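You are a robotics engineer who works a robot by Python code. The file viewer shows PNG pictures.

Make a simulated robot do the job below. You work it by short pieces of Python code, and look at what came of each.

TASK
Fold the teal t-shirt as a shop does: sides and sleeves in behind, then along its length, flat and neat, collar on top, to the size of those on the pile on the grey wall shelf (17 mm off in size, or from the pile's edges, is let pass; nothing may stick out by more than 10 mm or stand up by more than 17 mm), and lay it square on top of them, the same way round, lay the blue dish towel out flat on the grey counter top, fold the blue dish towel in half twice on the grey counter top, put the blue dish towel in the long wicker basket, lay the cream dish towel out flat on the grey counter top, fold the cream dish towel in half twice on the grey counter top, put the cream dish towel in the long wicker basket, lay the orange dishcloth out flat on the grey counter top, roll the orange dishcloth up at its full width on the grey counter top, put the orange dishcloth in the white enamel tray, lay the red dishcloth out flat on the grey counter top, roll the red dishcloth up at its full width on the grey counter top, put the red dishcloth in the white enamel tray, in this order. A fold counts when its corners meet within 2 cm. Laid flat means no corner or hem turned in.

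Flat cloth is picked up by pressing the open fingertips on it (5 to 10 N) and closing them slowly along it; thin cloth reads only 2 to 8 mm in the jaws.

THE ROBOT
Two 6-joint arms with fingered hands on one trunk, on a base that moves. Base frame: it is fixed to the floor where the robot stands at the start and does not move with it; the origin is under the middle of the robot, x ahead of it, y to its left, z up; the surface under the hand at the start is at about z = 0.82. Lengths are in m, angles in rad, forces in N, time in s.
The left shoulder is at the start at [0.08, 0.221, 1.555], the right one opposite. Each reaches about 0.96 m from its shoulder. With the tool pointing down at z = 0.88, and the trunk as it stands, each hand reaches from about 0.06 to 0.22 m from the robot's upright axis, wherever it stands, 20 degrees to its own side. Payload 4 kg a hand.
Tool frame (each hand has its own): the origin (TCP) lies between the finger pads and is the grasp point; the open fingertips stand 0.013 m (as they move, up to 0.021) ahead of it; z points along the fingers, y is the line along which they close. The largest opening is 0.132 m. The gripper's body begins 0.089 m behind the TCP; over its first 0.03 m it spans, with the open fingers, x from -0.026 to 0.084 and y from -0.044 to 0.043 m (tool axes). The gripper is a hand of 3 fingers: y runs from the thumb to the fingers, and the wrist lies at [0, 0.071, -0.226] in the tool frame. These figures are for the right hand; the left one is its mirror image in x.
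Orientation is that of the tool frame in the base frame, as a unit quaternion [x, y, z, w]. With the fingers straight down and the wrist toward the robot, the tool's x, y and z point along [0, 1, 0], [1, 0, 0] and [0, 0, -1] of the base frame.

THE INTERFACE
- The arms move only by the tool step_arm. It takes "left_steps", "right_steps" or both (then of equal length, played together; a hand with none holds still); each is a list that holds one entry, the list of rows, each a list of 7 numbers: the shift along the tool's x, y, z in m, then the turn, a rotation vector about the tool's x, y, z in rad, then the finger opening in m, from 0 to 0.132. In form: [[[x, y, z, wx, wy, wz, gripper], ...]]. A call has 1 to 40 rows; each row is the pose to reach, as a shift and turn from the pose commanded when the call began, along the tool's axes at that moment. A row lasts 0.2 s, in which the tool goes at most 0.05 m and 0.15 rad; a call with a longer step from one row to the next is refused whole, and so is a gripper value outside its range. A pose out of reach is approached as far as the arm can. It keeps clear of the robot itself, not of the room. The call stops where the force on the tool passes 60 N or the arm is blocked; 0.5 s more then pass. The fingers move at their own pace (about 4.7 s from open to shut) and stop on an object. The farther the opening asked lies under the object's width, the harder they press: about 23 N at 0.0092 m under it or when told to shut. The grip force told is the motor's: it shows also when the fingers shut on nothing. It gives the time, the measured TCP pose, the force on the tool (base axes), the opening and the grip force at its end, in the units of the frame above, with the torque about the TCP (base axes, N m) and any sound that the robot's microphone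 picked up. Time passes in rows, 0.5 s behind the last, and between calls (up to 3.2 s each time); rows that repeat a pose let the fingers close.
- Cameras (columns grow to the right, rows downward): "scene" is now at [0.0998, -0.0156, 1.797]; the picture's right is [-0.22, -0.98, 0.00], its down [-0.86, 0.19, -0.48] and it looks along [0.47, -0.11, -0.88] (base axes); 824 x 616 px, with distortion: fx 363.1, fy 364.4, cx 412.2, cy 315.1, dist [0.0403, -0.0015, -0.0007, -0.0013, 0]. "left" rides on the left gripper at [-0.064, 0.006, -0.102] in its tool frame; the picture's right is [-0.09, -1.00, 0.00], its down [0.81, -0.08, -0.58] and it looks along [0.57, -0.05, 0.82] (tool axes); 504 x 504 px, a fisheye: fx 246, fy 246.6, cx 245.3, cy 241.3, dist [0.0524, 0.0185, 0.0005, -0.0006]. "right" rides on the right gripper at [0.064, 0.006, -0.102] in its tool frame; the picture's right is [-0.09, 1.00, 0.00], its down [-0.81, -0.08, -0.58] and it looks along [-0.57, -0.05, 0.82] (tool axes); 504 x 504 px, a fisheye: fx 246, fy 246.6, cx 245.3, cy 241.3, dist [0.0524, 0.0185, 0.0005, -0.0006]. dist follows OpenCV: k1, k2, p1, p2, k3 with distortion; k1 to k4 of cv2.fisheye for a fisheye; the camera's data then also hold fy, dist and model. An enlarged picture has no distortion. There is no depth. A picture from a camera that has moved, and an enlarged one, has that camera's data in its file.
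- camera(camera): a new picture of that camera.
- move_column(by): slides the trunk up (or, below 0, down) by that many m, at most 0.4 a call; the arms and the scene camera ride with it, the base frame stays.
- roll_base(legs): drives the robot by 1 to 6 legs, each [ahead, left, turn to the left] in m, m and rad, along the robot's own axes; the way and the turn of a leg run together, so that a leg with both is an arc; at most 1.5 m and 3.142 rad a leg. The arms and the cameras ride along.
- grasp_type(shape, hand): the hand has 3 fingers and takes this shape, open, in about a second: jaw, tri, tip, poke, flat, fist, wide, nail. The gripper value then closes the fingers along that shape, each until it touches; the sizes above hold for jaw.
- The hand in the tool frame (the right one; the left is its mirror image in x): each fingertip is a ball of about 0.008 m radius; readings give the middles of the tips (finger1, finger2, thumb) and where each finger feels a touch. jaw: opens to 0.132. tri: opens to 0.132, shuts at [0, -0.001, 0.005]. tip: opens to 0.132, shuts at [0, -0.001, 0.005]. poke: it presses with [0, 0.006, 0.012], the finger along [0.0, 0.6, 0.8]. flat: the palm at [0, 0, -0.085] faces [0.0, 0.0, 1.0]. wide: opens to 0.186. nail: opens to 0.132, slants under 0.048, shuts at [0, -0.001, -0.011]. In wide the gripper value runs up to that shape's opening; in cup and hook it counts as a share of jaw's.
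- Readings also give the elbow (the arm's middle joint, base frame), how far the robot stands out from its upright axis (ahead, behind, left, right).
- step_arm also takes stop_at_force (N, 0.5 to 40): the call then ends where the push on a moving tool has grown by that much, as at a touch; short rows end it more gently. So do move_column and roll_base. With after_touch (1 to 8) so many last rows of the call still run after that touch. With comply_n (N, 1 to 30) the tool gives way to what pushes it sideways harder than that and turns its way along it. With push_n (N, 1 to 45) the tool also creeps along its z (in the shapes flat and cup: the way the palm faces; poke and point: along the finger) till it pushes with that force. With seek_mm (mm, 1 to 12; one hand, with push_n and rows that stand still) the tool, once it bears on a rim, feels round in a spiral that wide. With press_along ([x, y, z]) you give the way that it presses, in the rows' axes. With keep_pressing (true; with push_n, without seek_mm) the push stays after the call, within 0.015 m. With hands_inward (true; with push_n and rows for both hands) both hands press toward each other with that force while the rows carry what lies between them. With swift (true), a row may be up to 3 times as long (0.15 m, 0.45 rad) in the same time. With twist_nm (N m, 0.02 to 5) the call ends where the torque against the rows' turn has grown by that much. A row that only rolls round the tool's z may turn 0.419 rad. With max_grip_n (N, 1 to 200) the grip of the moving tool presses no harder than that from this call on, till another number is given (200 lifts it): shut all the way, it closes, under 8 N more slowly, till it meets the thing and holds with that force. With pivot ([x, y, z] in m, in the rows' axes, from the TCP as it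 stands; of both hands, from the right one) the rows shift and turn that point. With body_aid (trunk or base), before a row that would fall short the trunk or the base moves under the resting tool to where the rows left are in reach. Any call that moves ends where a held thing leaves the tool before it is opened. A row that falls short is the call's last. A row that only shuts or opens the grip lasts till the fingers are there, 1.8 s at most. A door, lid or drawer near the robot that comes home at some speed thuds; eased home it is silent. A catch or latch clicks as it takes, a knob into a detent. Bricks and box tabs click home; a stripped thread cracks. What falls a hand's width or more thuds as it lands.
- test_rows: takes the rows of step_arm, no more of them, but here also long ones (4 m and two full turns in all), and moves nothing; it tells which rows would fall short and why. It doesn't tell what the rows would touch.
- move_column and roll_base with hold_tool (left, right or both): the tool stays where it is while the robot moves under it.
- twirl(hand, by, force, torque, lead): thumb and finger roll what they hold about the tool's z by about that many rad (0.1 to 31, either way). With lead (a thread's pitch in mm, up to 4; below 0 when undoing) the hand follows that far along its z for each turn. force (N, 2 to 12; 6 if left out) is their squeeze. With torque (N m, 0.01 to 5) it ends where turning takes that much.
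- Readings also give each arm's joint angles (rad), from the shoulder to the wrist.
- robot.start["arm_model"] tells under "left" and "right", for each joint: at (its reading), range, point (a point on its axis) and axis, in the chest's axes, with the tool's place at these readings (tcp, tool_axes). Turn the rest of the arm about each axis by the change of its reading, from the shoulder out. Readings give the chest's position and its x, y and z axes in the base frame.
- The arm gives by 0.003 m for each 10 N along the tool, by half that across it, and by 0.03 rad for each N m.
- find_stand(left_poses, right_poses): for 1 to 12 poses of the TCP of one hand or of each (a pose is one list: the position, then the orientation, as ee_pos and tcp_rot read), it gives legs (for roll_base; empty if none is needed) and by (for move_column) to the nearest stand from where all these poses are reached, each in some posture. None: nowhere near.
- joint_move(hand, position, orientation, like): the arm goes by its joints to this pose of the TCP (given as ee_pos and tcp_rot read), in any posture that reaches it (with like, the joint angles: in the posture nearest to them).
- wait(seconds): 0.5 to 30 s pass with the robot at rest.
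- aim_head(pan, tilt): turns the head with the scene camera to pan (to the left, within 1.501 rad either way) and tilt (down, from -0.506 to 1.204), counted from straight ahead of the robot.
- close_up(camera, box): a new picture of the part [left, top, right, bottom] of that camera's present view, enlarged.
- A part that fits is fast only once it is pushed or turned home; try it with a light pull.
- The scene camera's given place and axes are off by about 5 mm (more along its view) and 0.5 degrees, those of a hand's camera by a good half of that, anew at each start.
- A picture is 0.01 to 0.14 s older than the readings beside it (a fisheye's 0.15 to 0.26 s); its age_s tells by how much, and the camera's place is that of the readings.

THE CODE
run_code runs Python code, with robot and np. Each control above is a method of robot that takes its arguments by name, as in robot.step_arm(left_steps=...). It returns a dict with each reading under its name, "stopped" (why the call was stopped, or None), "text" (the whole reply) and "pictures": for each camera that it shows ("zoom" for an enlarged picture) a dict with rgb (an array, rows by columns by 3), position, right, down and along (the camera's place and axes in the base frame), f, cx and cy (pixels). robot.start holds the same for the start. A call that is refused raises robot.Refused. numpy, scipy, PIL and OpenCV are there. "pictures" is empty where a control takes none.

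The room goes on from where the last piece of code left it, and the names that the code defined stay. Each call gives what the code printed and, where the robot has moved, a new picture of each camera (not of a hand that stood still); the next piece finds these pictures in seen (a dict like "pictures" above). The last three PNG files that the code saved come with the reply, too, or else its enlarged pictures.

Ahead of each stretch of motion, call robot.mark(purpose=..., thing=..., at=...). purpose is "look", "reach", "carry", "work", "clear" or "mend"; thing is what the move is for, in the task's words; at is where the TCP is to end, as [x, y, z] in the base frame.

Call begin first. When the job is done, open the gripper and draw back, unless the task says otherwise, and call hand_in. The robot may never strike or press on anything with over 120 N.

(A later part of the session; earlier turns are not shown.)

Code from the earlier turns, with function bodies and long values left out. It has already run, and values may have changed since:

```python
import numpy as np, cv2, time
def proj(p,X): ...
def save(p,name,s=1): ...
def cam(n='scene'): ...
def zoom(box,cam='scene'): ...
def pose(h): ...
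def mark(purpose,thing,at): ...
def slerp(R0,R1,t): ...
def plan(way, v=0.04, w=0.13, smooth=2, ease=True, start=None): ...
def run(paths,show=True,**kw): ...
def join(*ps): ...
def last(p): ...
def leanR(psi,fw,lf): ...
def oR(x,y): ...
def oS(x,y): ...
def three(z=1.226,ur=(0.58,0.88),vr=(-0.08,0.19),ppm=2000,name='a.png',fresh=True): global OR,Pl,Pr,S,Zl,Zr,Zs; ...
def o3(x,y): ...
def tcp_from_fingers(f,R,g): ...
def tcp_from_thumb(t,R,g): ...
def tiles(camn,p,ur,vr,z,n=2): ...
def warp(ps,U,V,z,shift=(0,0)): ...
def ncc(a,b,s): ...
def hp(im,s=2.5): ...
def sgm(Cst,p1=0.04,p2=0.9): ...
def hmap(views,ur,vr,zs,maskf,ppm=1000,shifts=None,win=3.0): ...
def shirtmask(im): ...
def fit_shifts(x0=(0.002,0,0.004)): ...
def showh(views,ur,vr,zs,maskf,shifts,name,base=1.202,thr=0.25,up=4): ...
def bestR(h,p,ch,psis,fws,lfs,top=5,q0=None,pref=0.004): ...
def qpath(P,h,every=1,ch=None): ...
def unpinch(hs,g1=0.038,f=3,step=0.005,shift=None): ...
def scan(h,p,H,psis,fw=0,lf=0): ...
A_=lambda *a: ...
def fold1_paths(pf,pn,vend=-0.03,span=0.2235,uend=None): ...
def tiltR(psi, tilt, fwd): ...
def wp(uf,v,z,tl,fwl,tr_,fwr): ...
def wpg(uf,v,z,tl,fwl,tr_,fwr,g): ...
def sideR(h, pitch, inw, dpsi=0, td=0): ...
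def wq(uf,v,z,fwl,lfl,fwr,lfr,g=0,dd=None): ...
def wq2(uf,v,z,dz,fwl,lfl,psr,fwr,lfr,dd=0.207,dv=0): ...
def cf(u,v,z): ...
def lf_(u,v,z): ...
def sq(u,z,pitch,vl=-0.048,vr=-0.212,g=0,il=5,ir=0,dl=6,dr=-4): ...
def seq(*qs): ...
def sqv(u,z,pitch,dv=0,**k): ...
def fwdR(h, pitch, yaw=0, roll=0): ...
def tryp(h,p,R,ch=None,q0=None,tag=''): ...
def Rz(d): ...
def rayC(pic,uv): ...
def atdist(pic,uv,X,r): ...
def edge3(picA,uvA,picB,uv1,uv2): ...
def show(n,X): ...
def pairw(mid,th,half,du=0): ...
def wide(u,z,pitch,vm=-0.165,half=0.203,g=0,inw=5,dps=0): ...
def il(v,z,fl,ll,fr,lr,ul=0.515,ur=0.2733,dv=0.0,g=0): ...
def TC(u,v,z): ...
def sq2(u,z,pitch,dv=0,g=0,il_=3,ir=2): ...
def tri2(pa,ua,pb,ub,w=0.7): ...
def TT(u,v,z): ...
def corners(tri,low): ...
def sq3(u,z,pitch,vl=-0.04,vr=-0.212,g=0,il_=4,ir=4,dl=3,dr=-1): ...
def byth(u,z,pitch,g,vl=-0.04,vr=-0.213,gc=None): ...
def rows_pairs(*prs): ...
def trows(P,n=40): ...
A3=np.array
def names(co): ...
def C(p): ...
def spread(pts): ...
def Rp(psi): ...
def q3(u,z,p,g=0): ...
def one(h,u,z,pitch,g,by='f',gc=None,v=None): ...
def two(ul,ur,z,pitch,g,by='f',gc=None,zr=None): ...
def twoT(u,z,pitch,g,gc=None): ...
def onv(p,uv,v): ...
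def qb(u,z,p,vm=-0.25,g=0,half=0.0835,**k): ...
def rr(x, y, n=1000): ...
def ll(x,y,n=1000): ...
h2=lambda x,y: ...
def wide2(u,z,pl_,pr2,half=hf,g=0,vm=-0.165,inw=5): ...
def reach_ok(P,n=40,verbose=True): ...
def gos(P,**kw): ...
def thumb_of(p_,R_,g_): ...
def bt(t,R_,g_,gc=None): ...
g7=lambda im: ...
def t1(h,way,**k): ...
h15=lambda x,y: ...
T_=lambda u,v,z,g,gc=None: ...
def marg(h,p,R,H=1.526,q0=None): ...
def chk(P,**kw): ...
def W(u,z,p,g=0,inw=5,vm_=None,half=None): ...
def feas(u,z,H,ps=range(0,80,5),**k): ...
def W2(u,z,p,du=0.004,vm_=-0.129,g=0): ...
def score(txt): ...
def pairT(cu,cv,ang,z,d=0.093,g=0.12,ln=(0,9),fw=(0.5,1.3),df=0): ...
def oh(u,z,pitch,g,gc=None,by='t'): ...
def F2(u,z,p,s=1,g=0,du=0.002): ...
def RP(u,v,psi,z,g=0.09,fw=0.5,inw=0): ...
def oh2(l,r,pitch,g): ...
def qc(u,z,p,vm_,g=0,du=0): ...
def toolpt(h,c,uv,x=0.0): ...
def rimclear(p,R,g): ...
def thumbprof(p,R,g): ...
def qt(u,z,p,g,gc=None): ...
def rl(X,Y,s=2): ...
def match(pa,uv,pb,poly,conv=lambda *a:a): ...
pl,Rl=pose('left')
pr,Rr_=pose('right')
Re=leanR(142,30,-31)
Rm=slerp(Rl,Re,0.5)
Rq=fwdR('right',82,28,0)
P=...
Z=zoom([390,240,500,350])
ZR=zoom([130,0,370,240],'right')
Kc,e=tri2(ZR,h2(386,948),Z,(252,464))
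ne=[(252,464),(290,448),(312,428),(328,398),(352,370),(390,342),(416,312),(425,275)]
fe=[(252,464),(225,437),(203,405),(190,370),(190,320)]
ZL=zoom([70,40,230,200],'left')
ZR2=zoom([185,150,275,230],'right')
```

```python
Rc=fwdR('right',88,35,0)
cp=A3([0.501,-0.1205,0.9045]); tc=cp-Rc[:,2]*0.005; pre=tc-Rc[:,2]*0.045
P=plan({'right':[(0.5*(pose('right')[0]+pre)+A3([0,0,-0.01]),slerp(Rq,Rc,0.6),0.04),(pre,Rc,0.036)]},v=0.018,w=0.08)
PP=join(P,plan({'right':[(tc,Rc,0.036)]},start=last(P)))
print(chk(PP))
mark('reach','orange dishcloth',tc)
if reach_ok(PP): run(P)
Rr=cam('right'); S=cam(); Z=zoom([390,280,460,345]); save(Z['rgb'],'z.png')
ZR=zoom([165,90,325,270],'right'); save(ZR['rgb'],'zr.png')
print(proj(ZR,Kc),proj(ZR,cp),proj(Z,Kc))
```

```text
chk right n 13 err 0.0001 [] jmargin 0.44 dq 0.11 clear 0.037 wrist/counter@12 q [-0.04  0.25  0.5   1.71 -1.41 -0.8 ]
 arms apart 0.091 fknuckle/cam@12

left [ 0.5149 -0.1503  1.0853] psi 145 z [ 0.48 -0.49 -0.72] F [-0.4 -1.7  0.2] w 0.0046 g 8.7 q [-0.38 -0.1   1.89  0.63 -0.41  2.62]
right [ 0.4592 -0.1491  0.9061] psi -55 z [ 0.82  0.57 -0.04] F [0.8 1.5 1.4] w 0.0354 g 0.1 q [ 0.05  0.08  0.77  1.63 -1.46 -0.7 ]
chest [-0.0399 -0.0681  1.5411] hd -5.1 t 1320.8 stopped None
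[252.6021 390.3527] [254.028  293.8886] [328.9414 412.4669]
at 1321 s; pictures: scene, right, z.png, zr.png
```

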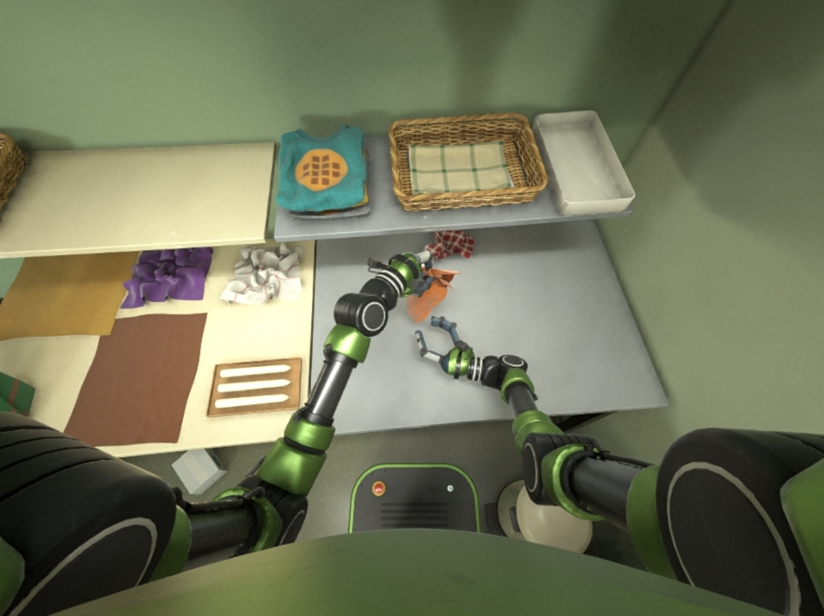

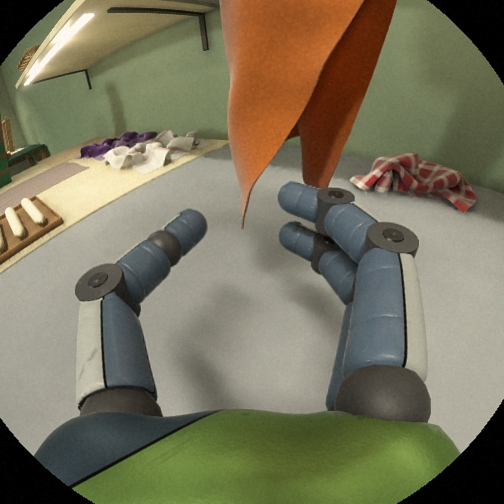

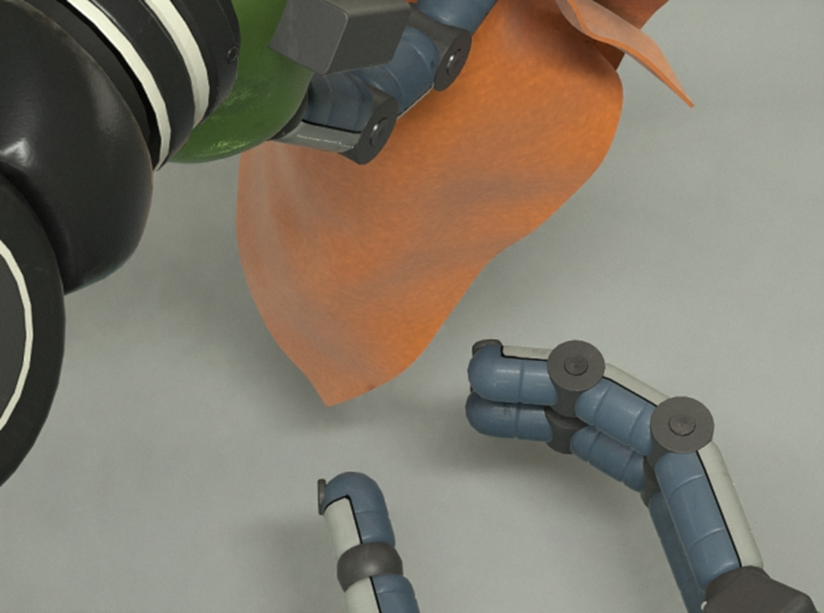

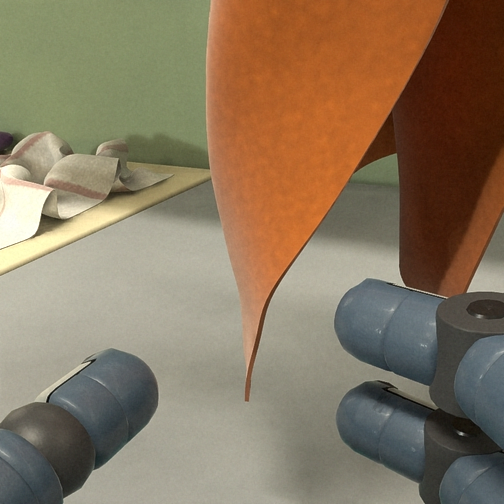

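```python
K2_,e=tri2(ZR,(247,401),Z,(329,406)); print(K2_,e, tri2(ZR,(247,401),ZR2,(159,437)))
tc2=tc+(K2_-Kc)*0.8+A3([0,0,-0.001]); print(tc2)
P=plan({'right':[(tc2,Rc,0.036)]},v=0.012)
P['right']+=[(tc2,Rc,g) for g in (0.026,0.014,0,0,0,0,0)]
gos(P)
Rr=cam('right'); S=cam(); Z=zoom([390,280,460,345]); save(Z['rgb'],'z.png')
ZR=zoom([175,140,325,300],'right'); save(ZR['rgb'],'zr.png')
```

```text
[ 0.4915 -0.1229  0.8774] 0.00468029293526525 (array([ 0.4775, -0.1331,  0.8882]), np.float64(0.0012357350514781078))
[ 0.4974 -0.1223  0.901 ]
 chk right n 13 err 0.0001 [] jmargin 0.39 dq 0.08 clear 0.033 wrist/counter@5 q [-0.04  0.28  0.43  1.72 -1.41 -0.84]
 arms apart 0.094 fknuckle/cam@5
left [ 0.515  -0.1504  1.0851] psi 145 z [ 0.48 -0.49 -0.72] F [-0.5 -1.6  0.2] w 0.0046 g 8.9 q [-0.38 -0.1   1.89  0.63 -0.41  2.62]
right [ 0.4977 -0.1228  0.9008] psi -55 z [ 0.82  0.57 -0.03] F [0.6 0.7 1.4] w 0.0 g 8.7 q [-0.04  0.26  0.48  1.72 -1.4  -0.83]
chest [-0.0394 -0.0682  1.5412] hd -5.1 t 1325.7 stopped None
at 1327 s; pictures: scene, right, z.png, zr.png
```

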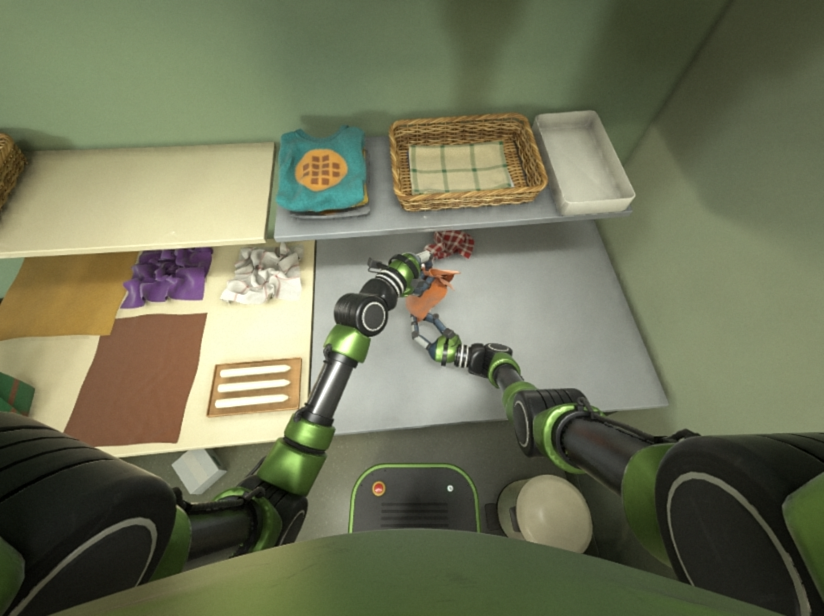

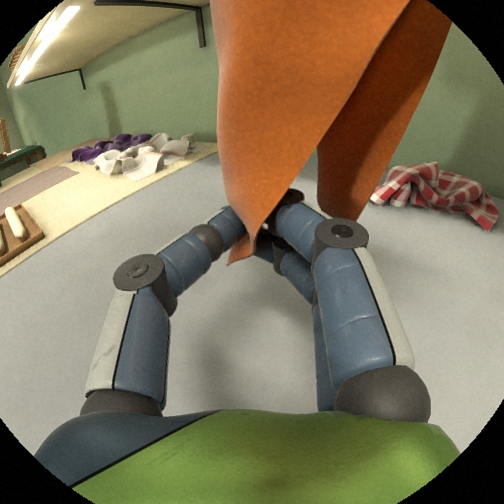

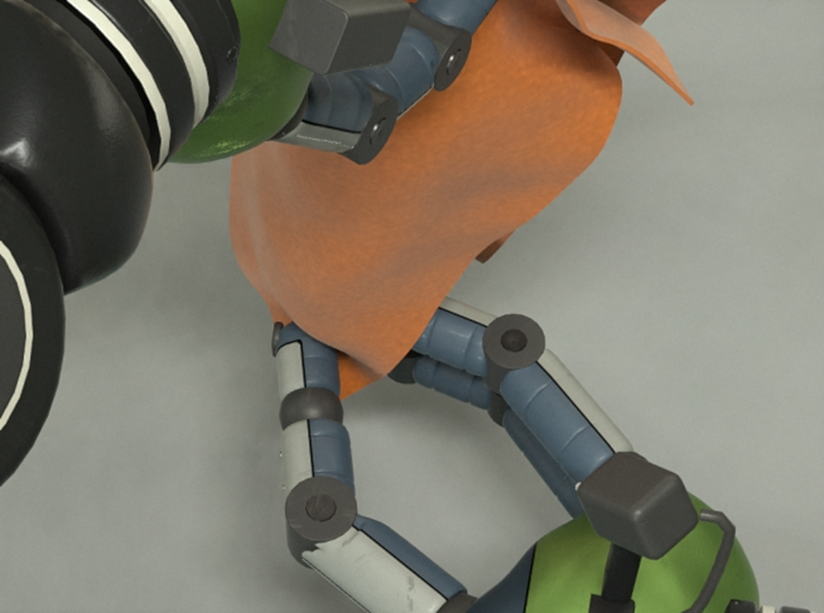

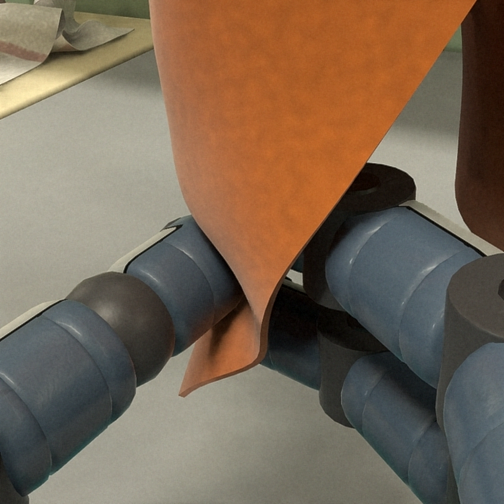

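```python
pl,Rl=pose('left'); pr,Rr_=pose('right')
RRe=Rz(15)@sideR('right',76,0); RLe=fwdR('left',62,40,20)
WR=[(A3([0.48,-0.19,0.93]),slerp(Rr_,RRe,0.2),0),(A3([0.47,-0.26,1.0]),slerp(Rr_,RRe,0.5),0),(A3([0.475,-0.29,1.09]),slerp(Rr_,RRe,0.8),0),(A3([0.485,-0.28,1.17]),RRe,0)]
WL=[(A3([0.505,-0.14,1.08]),slerp(Rl,RLe,0.15),0),(A3([0.495,-0.125,1.08]),slerp(Rl,RLe,0.45),0),(A3([0.485,-0.12,1.085]),slerp(Rl,RLe,0.75),0),(A3([0.48,-0.13,1.09]),RLe,0)]
P=plan({'left':WL,'right':WR},v=0.022,w=0.1)
print([round(float(np.linalg.norm(a[0]-b[0])),3) for a,b in zip(P['left'],P['right'])])
print(chk(P),reach_ok(P))
```

```text
[0.184, 0.176, 0.167, 0.161, 0.157, 0.153, 0.15, 0.15, 0.151, 0.155, 0.157, 0.157, 0.157, 0.159, 0.161, 0.166, 0.168, 0.167, 0.166, 0.166, 0.167, 0.169, 0.17]
 chk left n 23 err 0.0000 [] jmargin 0.45 dq 0.18 clear 0.027 tknuckle/shelf@0 q [-0.22 -0.1   1.94  0.9  -1.42  0.51]
 chk right n 23 err 0.0001 [] jmargin 0.29 dq 0.19 clear 0.038 wrist/counter@0 q [ 0.05 -0.22  2.28  0.23 -1.47 -0.35]
 arms apart 0.094 fknuckle/cam@0
 True
at 1328 s; pictures: scene
```

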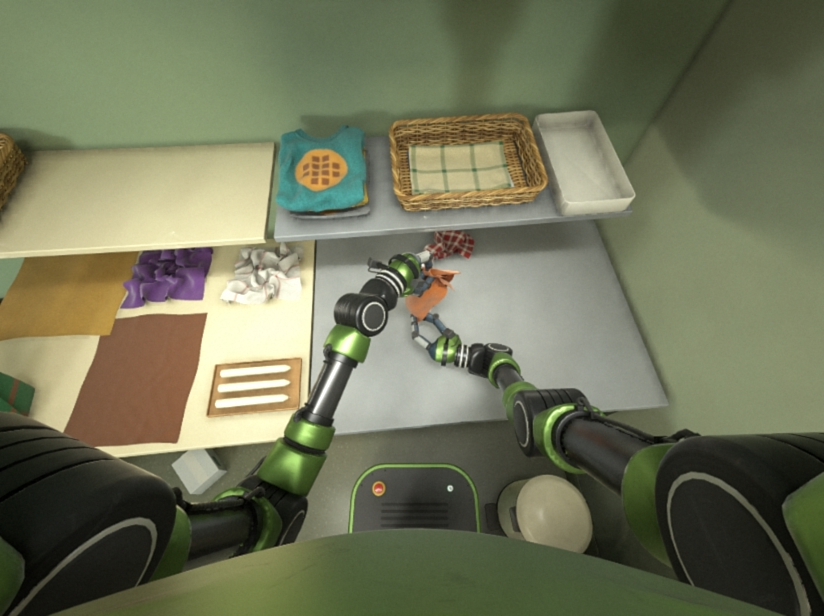

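```python
mark('work','orange dishcloth',WR[-1][0])
pe=WL[-1][0]
Po={'left':[(pe,RLe,g) for g in (0.015,0.022,0.028,0.034,0.04)],'right':[WR[-1]]*5}
Pw=plan({'left':[(pe-RLe[:,2]*0.04+A3([0,0,-0.015]),RLe,0.044),(A3([0.41,-0.09,1.04]),fwdR('left',76,38,0),0.044)],'right':[(WR[-1][0]+A3([0,0,0.005]),RRe,0),(WR[-1][0]+A3([0,0,0.01]),RRe,0)]},v=0.018,w=0.1,start=last(Po))
gos(join(P,Po,Pw))
Rr=cam('right'); Lc=cam('left'); S=cam(); Z=zoom([420,220,540,350]); save(Z['rgb'],'z.png')
```

```text
chk left n 37 err 0.0000 [] jmargin 0.45 dq 0.18 clear 0.027 tknuckle/shelf@0 q [-0.11 -0.38  1.81  1.43 -1.16  0.09]
 chk right n 37 err 0.0001 [] jmargin 0.27 dq 0.19 clear 0.038 wrist/counter@0 q [ 0.05 -0.21  2.3   0.23 -1.5  -0.35]
 arms apart 0.094 fknuckle/cam@0
left [ 0.4099 -0.0891  1.0408] psi 52 z [ 0.76 -0.6  -0.24] F [-0.5 -2.4  0.1] w 0.0435 g 0.0 q [-0.1  -0.39  1.82  1.42 -1.17  0.09]
right [ 0.4853 -0.2796  1.1803] psi 15 z [ 0.94  0.25 -0.24] F [-0.2  1.5 -0.2] w 0.0 g 9.4 q [ 0.05 -0.21  2.3   0.23 -1.5  -0.35]
chest [-0.0408 -0.0679  1.5411] hd -5.1 t 1337.3 stopped None
at 1338 s; pictures: scene, right, left, z.png
```

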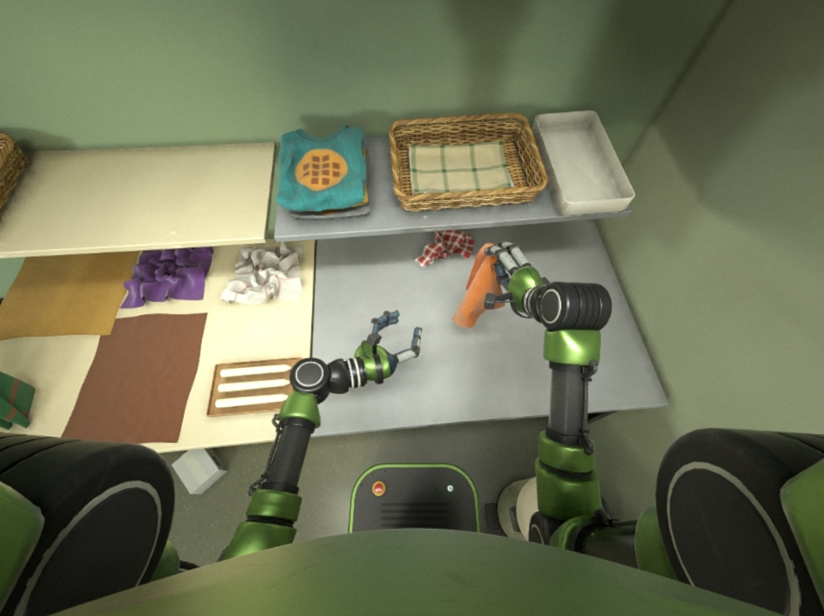

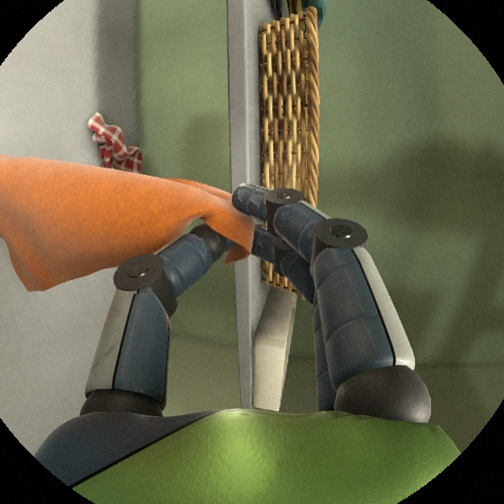

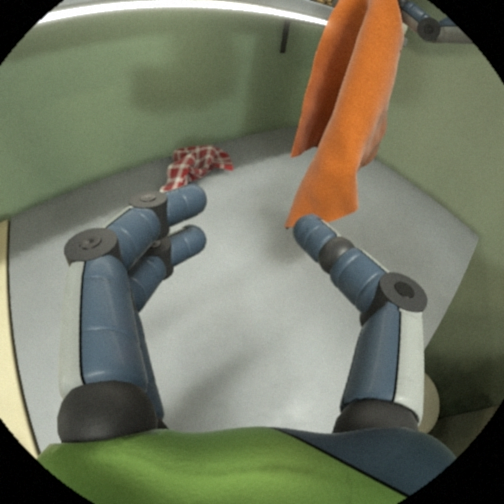

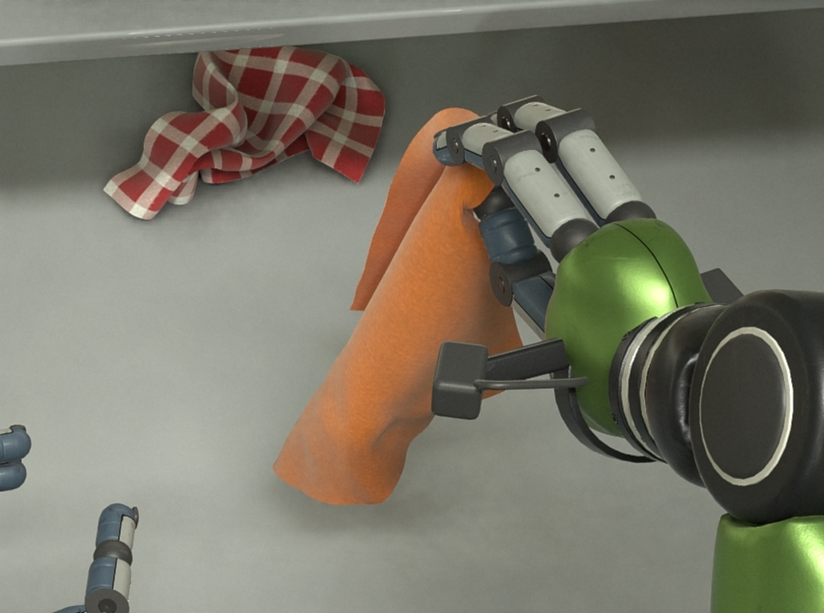

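```python
ZL=zoom([260,0,440,240],'left'); save(ZL['rgb'],'zl.png',2)
ZR=zoom([0,120,260,320],'right'); save(np.ascontiguousarray(np.rot90(ZR['rgb'],1)),'zr.png',2)
```

```text
at 1342 s; pictures: zl.png, zr.png
```

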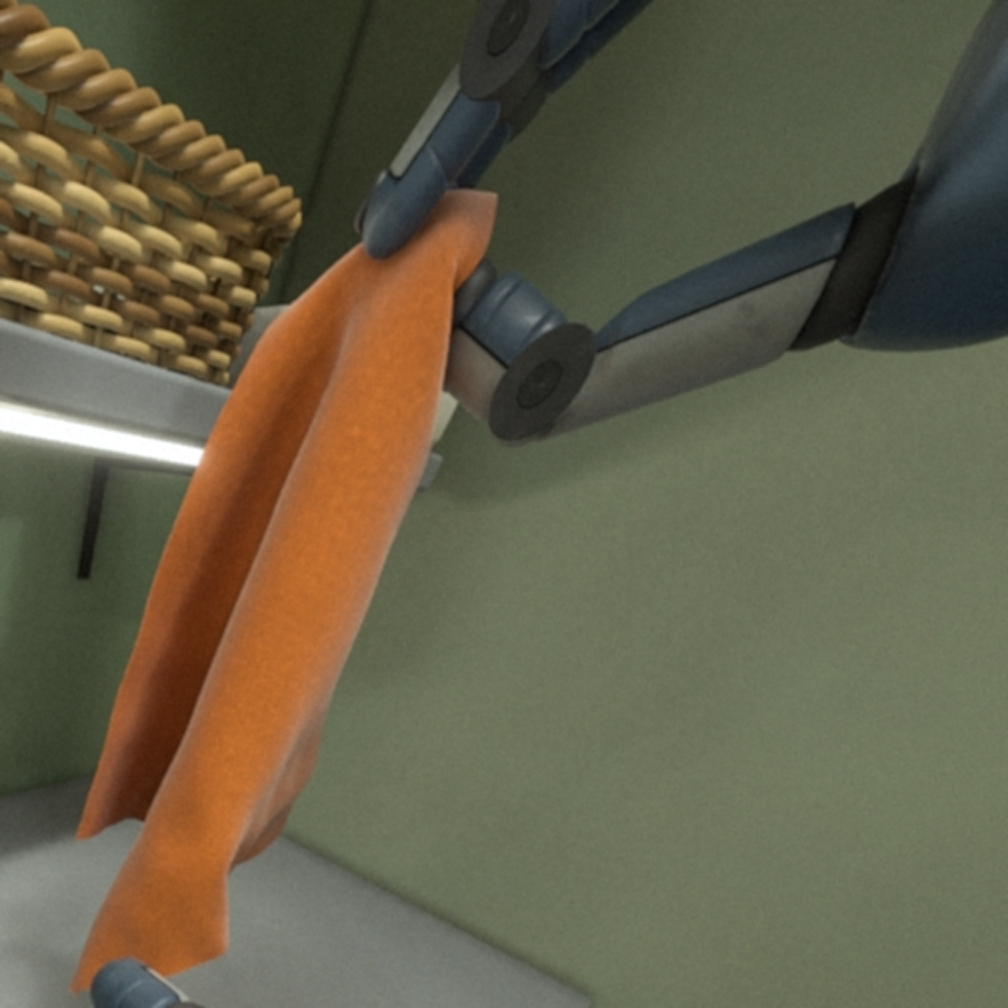

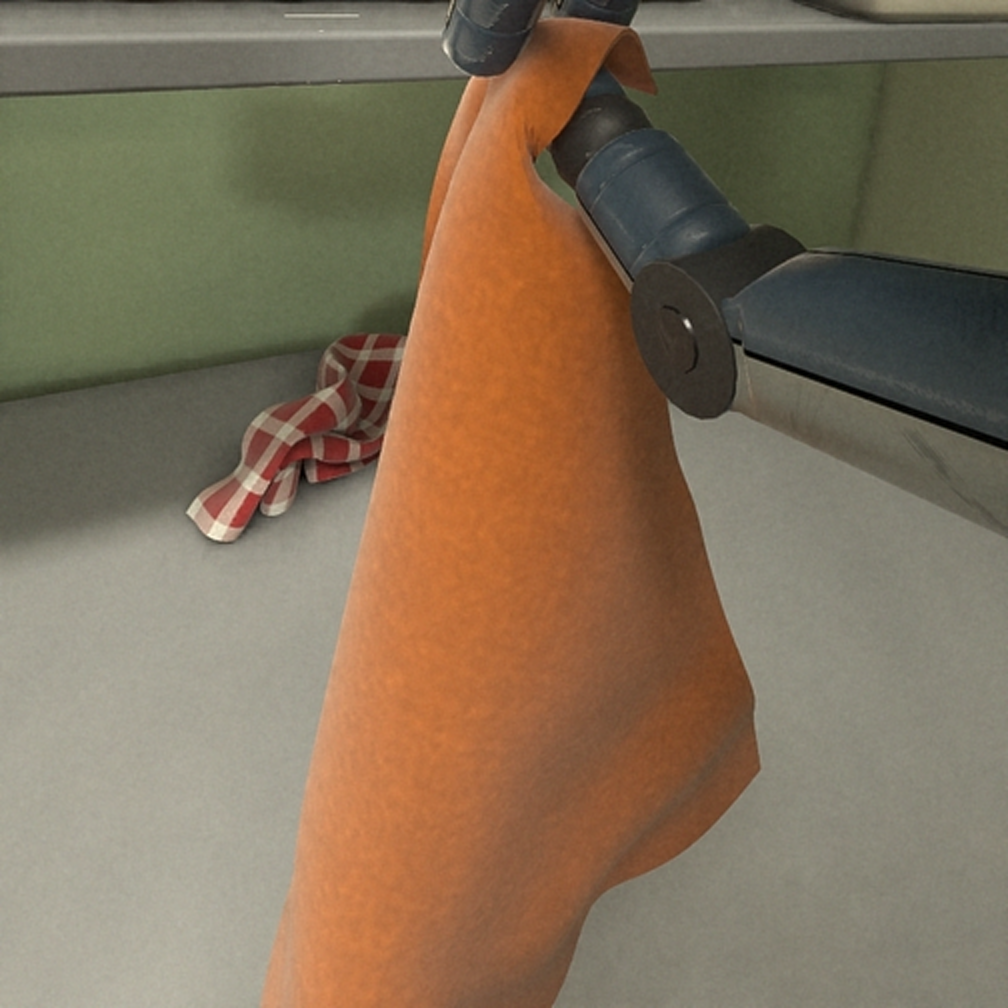

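```python
def rr(X,Y,s=2):
    x,y=(X+0.5)/s-0.5,(Y+0.5)/s-0.5
    return (503-y,x)
pl,Rl=pose('left'); pr,Rr_=pose('right')
o,d=rayC(ZR,rr(760,768))
for t in (0.2,0.22,0.24): X=o+d*t; print(np.round(X,3),round(np.linalg.norm(X-pr),3),np.round(proj(Z,X)),np.round(2*np.array(proj(ZL,X))))
print(tri2(ZL,h2(80,838),Z,(352,309)),tri2(ZL,h2(74,990),Z,(276,468)))
for psi,fw,lf in [(-115,38,15),(-125,35,20),(-135,35,25)]:
    Re=leanR(psi,fw,lf)
    P=plan({'right':[(A3([0.49,-0.26,1.17]),leanR(-30,62,14),0),(A3([0.495,-0.24,1.16]),leanR(-75,47,14),0),(A3([0.50,-0.22,1.15]),Re,0)],'left':[(pl+A3([0,0,-0.015]),Rl,0.044),(pl+A3([0,0,-0.03]),Rl,0.044),(A3([0.41,-0.10,0.995]),fwdR('left',80,38,0),0.044)]},v=0.018,w=0.08)
    print(psi,chk(P),reach_ok(P))
```

```text
[ 0.546 -0.427  0.777] 0.434 [561. 446.] [142. 959.]
[ 0.553 -0.434  0.76 ] 0.453 [563. 448.] [137. 964.]
[ 0.559 -0.441  0.742] 0.473 [565. 450.] [132. 969.]
(array([ 0.5419, -0.2633,  0.9712]), np.float64(0.0038945037405124163)) (array([ 0.4785, -0.2177,  0.9073]), np.float64(0.0050695213023171344))
-115  chk right n 32 err 0.0000 [] jmargin 0.25 dq 0.08 clear 0.063 fknuckle/shelf@20 q [ 0.03 -0.08  2.12  1.02 -1.21  1.75]
 chk left n 32 err 0.0001 [] jmargin 0.75 dq 0.02 clear 0.148 palm/counter@31 q [-0.15 -0.33  1.59  1.57 -1.12 -0.17]
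 arms apart 0.162 tknuckle/tknuckle@11
 True
-125  chk right n 35 err 0.0000 [] jmargin 0.25 dq 0.08 clear 0.059 tknuckle/shelf@34 q [ 0.06 -0.08  2.1   1.07 -1.14  1.92]
 chk left n 35 err 0.0000 [] jmargin 0.75 dq 0.01 clear 0.148 palm/counter@34 q [-0.15 -0.33  1.59  1.57 -1.12 -0.17]
 arms apart 0.162 tknuckle/tknuckle@11
 True
-135  chk right n 38 err 0.0000 [] jmargin 0.25 dq 0.08 clear 0.055 tknuckle/shelf@37 q [ 0.08 -0.1   2.08  1.13 -1.03  2.04]
 chk left n 38 err 0.0000 [] jmargin 0.75 dq 0.01 clear 0.148 palm/counter@37 q [-0.15 -0.33  1.59  1.57 -1.12 -0.17]
 arms apart 0.162 tknuckle/tknuckle@11
 True
at 1346 s; pictures: scene
```

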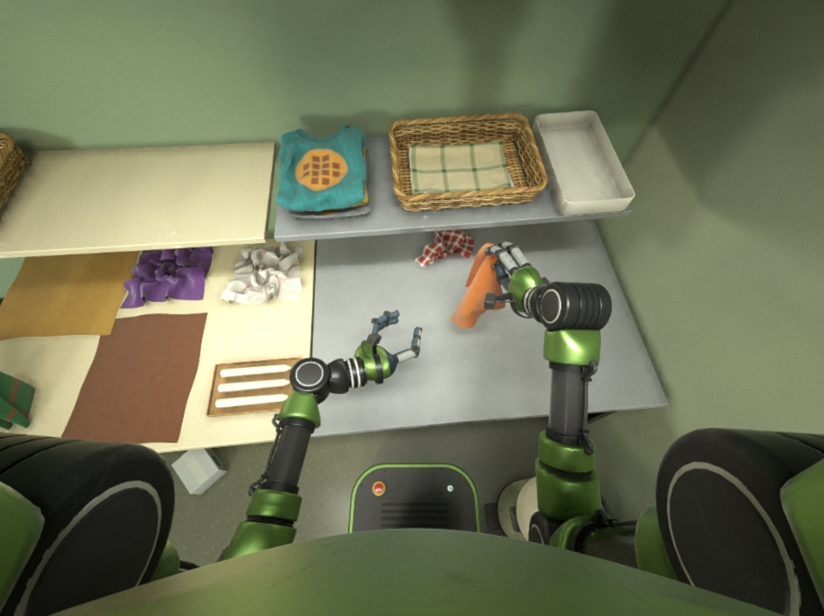

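```python
Re=leanR(-115,38,15)
P=plan({'right':[(A3([0.49,-0.26,1.17]),leanR(-30,62,14),0),(A3([0.495,-0.24,1.165]),leanR(-75,47,14),0),(A3([0.50,-0.22,1.16]),Re,0)],'left':[(pl+A3([-0.005,0,-0.015]),Rl,0.044),(pl+A3([-0.01,0,-0.035]),Rl,0.044),(A3([0.395,-0.10,0.985]),fwdR('left',80,40,0),0.044)]},v=0.018,w=0.09)
mark('reach','orange dishcloth',A3([0.46,-0.19,0.97]))
gos(P)
Rr=cam('right'); Lc=cam('left'); S=cam(); Z=zoom([410,230,530,360]); save(Z['rgb'],'z.png')
ZL=zoom([160,0,400,240],'left'); save(ZL['rgb'],'zl.png',2)
```

```text
chk right n 29 err 0.0001 [] jmargin 0.25 dq 0.09 clear 0.064 fknuckle/shelf@18 q [ 0.03 -0.07  2.14  1.01 -1.22  1.78]
 chk left n 29 err 0.0001 [] jmargin 0.75 dq 0.02 clear 0.138 palm/counter@28 q [-0.13 -0.34  1.57  1.57 -1.16 -0.2 ]
 arms apart 0.164 tknuckle/tknuckle@9
left [ 0.3953 -0.1006  0.9852] psi 50 z [ 0.75 -0.63 -0.18] F [-0.5 -1.9  0.2] w 0.0435 g 0.1 q [-0.13 -0.35  1.58  1.57 -1.16 -0.19]
right [ 0.5002 -0.2197  1.1603] psi -107 z [ 0.61  0.24 -0.76] F [-0.2  0.7  0.3] w 0.0 g 9.0 q [ 0.03 -0.07  2.15  1.01 -1.23  1.78]
chest [-0.0404 -0.0679  1.5411] hd -5.1 t 1351.7 stopped None
at 1353 s; pictures: scene, right, left, z.png, zl.png
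```

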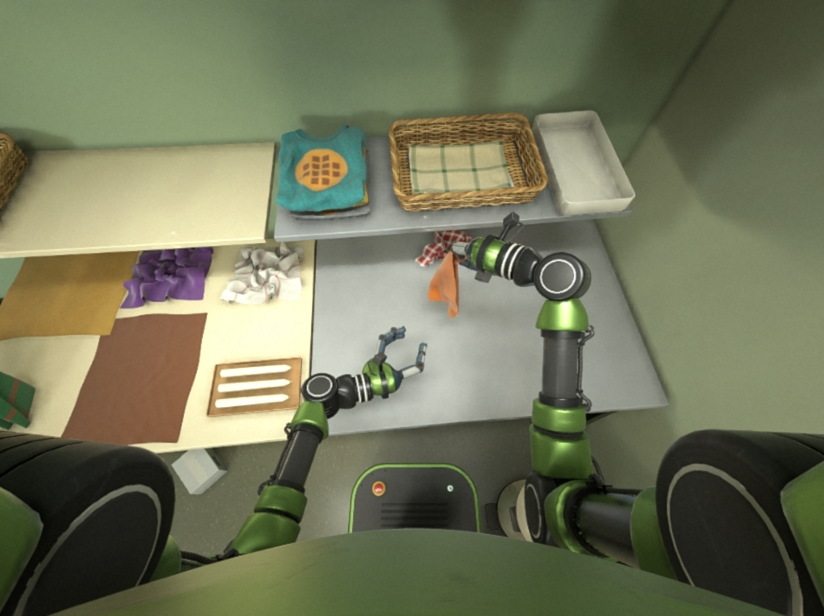

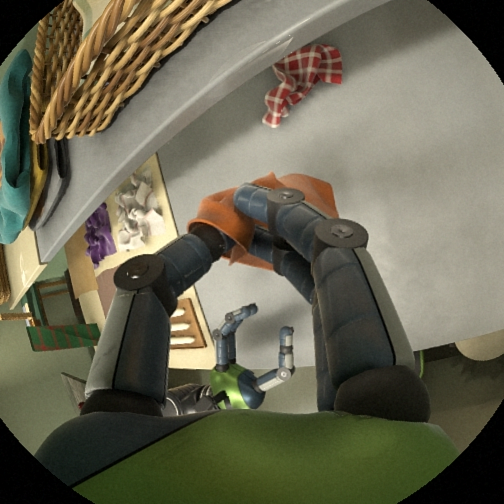

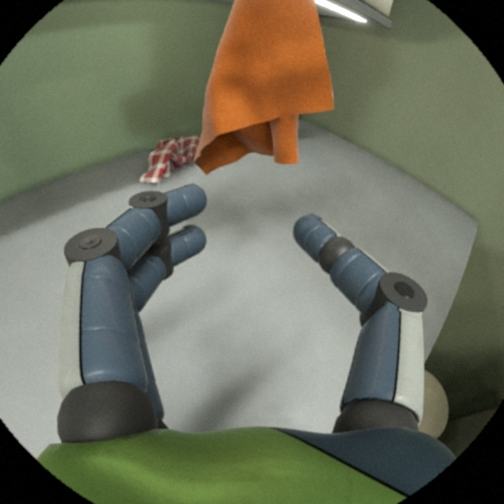

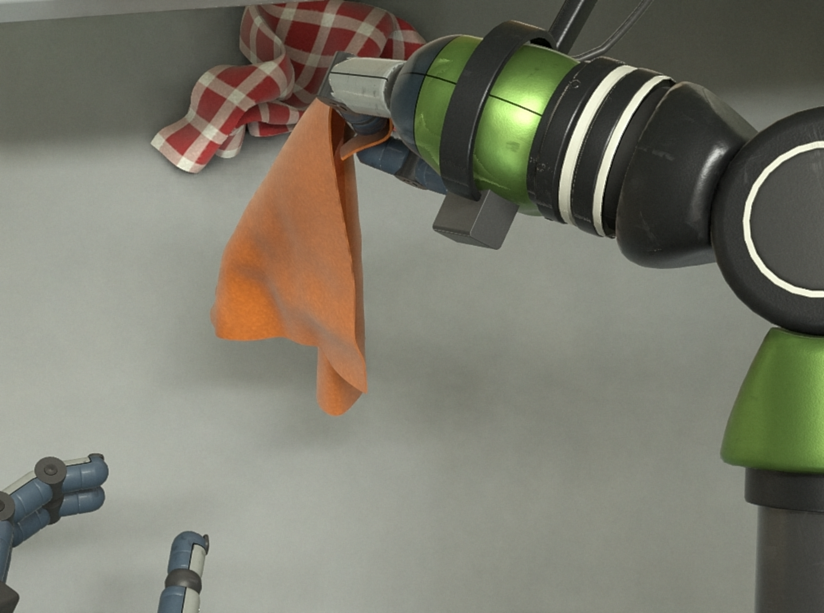

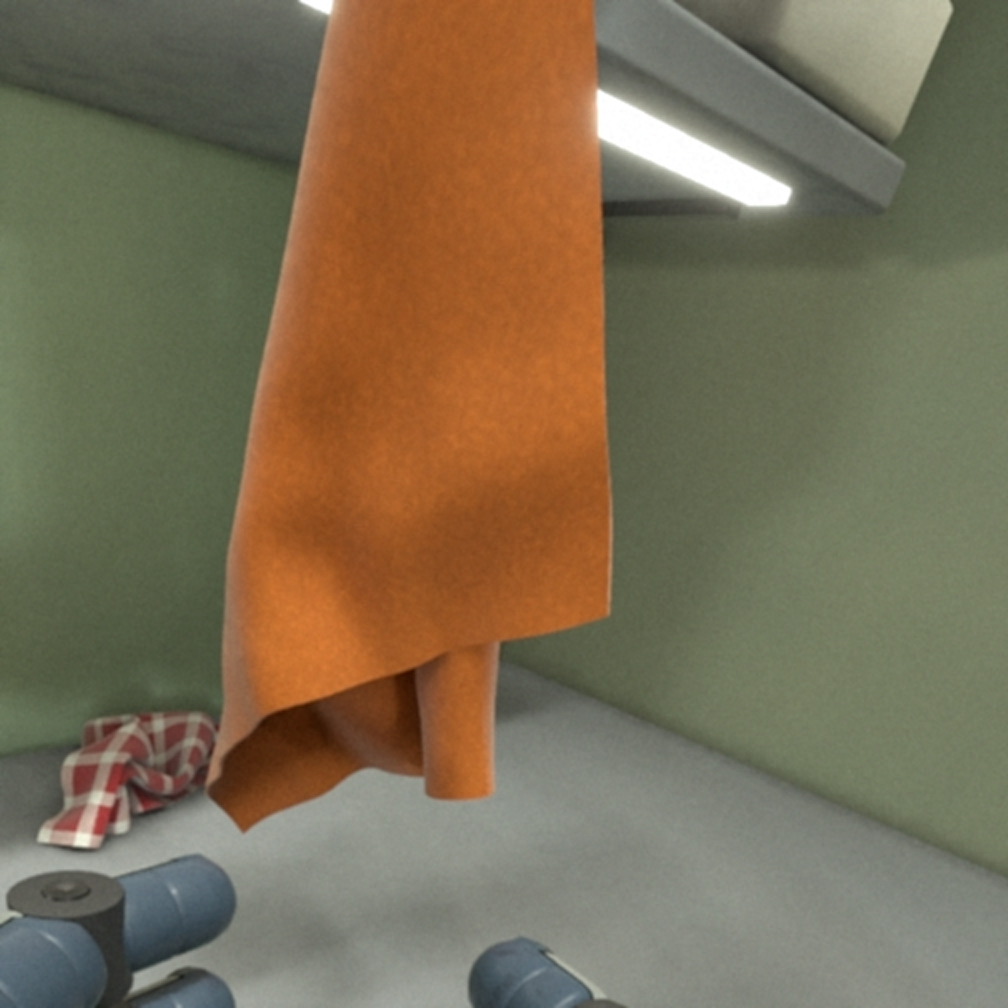

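```python
N1,e=tri2(ZL,h2(609,616),Z,(367,392)); print(N1,e,np.linalg.norm(N1-pose('right')[0]))
hem=[(367,392),(345,378),(325,355),(315,345),(280,338),(240,340),(217,335)]
for uv in [(560,629),(500,641),(420,664),(340,690),(262,716)]: print(match(ZL,h2(*uv),Z,hem))
ed=[(367,392),(362,350),(355,280),(345,200)]
for uv in [(611,520),(606,400),(602,200)]: print('edge',match(ZL,h2(*uv),Z,ed))
pl,Rl=pose('left'); pr,Rr_=pose('right')
for psi,fw,lf in [(-155,33,28),(-165,33,30),(-175,33,32)]:
    Re=leanR(psi,fw,lf)
    P=plan({'right':[(A3([0.50,-0.22,1.16]),Re,0)],'left':[(A3([0.41,-0.16,0.985]),fwdR('left',80,25,0),0.04)]},v=0.018,w=0.08)
    print(psi,chk(P),reach_ok(P))
```

```text
[ 0.4381 -0.2234  1.0231] 0.0026530520258358985 0.1506699685122113
(array([ 0.4477, -0.2185,  1.0174]), np.float64(0.0))
(array([ 0.4614, -0.2113,  1.0112]), np.float64(0.0))
(array([ 0.4824, -0.2022,  0.9997]), np.float64(0.0002))
(array([ 0.4916, -0.1783,  0.9925]), np.float64(0.0001))
(array([ 0.5003, -0.1558,  0.9852]), np.float64(0.0004))
edge (array([ 0.4434, -0.2196,  1.0428]), np.float64(0.0002))
edge (array([ 0.4518, -0.2164,  1.0634]), np.float64(0.0006))
edge (array([ 0.4638, -0.2126,  1.0922]), np.float64(0.0001))
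-155  chk right n 13 err 0.0000 [] jmargin 0.43 dq 0.07 clear 0.050 tknuckle/shelf@12 q [ 0.05 -0.12  2.13  0.94 -0.87  2.5 ]
 chk left n 13 err 0.0001 [] jmargin 0.81 dq 0.06 clear 0.138 palm/counter@12 q [-0.59 -0.3   1.54  1.93 -0.49 -0.35]
 arms apart 0.150 cam/fknuckle@12
 True
-165  chk right n 15 err 0.0001 [] jmargin 0.26 dq 0.09 clear 0.046 tknuckle/shelf@14 q [ 0.03 -0.13  2.14  0.82 -0.8   2.74]
 chk left n 15 err 0.0001 [] jmargin 0.81 dq 0.05 clear 0.138 palm/counter@14 q [-0.59 -0.3   1.54  1.93 -0.49 -0.35]
 arms apart 0.145 cam/fknuckle@14
 True
-175  chk right n 17 err 0.0023 [16] jmargin 0.00 dq 0.10 clear 0.041 tknuckle/shelf@16 q [ 0.02 -0.14  2.15  0.68 -0.76  3.  ]
 chk left n 17 err 0.0001 [] jmargin 0.81 dq 0.05 clear 0.138 palm/counter@16 q [-0.59 -0.3   1.54  1.93 -0.49 -0.35]
 arms apart 0.142 cam/fknuckle@16
 True
at 1355 s; pictures: scene
```

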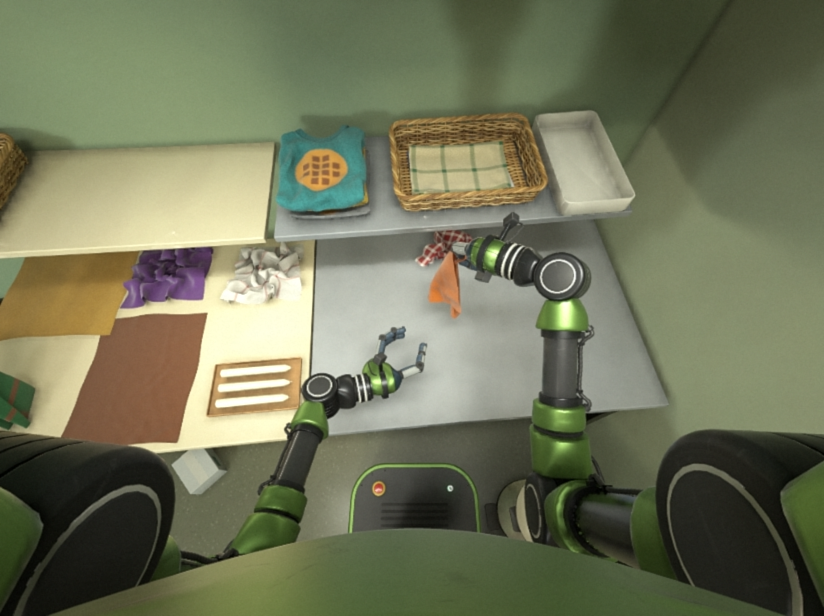

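```python
Re=leanR(-160,33,29); kp=pr+Rz(-45)@(N1-pr); print(kp)
RLn=fwdR('left',70,24,0); pre=kp-RLn[:,2]*0.05+A3([0,0,0.015])
P=plan({'right':[(A3([0.50,-0.22,1.16]),Re,0)],'left':[(pre,RLn,0.04)]},v=0.012,w=0.07)
gos(P)
Rr=cam('right'); Lc=cam('left'); S=cam(); Z=zoom([410,240,500,340]); save(Z['rgb'],'z.png')
ZL=zoom([160,60,340,280],'left'); save(ZL['rgb'],'zl.png',2)
```

```text
[ 0.4537 -0.1784  1.0231]
 chk right n 15 err 0.0001 [] jmargin 0.38 dq 0.08 clear 0.048 tknuckle/shelf@14 q [ 0.04 -0.12  2.14  0.88 -0.83  2.62]
 chk left n 15 err 0.0001 [] jmargin 0.66 dq 0.10 clear 0.141 palm/counter@0 q [-0.59 -0.36  1.91  1.06 -0.52  0.68]
 arms apart 0.096 tknuckle/fknuckle@14
left [ 0.4106 -0.159   1.0551] psi 66 z [ 0.86 -0.38 -0.34] F [-0.4 -1.6  0. ] w 0.0403 g 0.0 q [-0.6  -0.37  1.91  1.08 -0.51  0.65]
right [ 0.5002 -0.2202  1.1596] psi -168 z [ 0.52  0.46 -0.72] F [0.8 0.5 0.2] w 0.0 g 8.9 q [ 0.04 -0.13  2.15  0.87 -0.83  2.63]
chest [-0.0405 -0.068   1.5411] hd -5.1 t 1358.0 stopped None
at 1359 s; pictures: scene, right, left, z.png, zl.png
```

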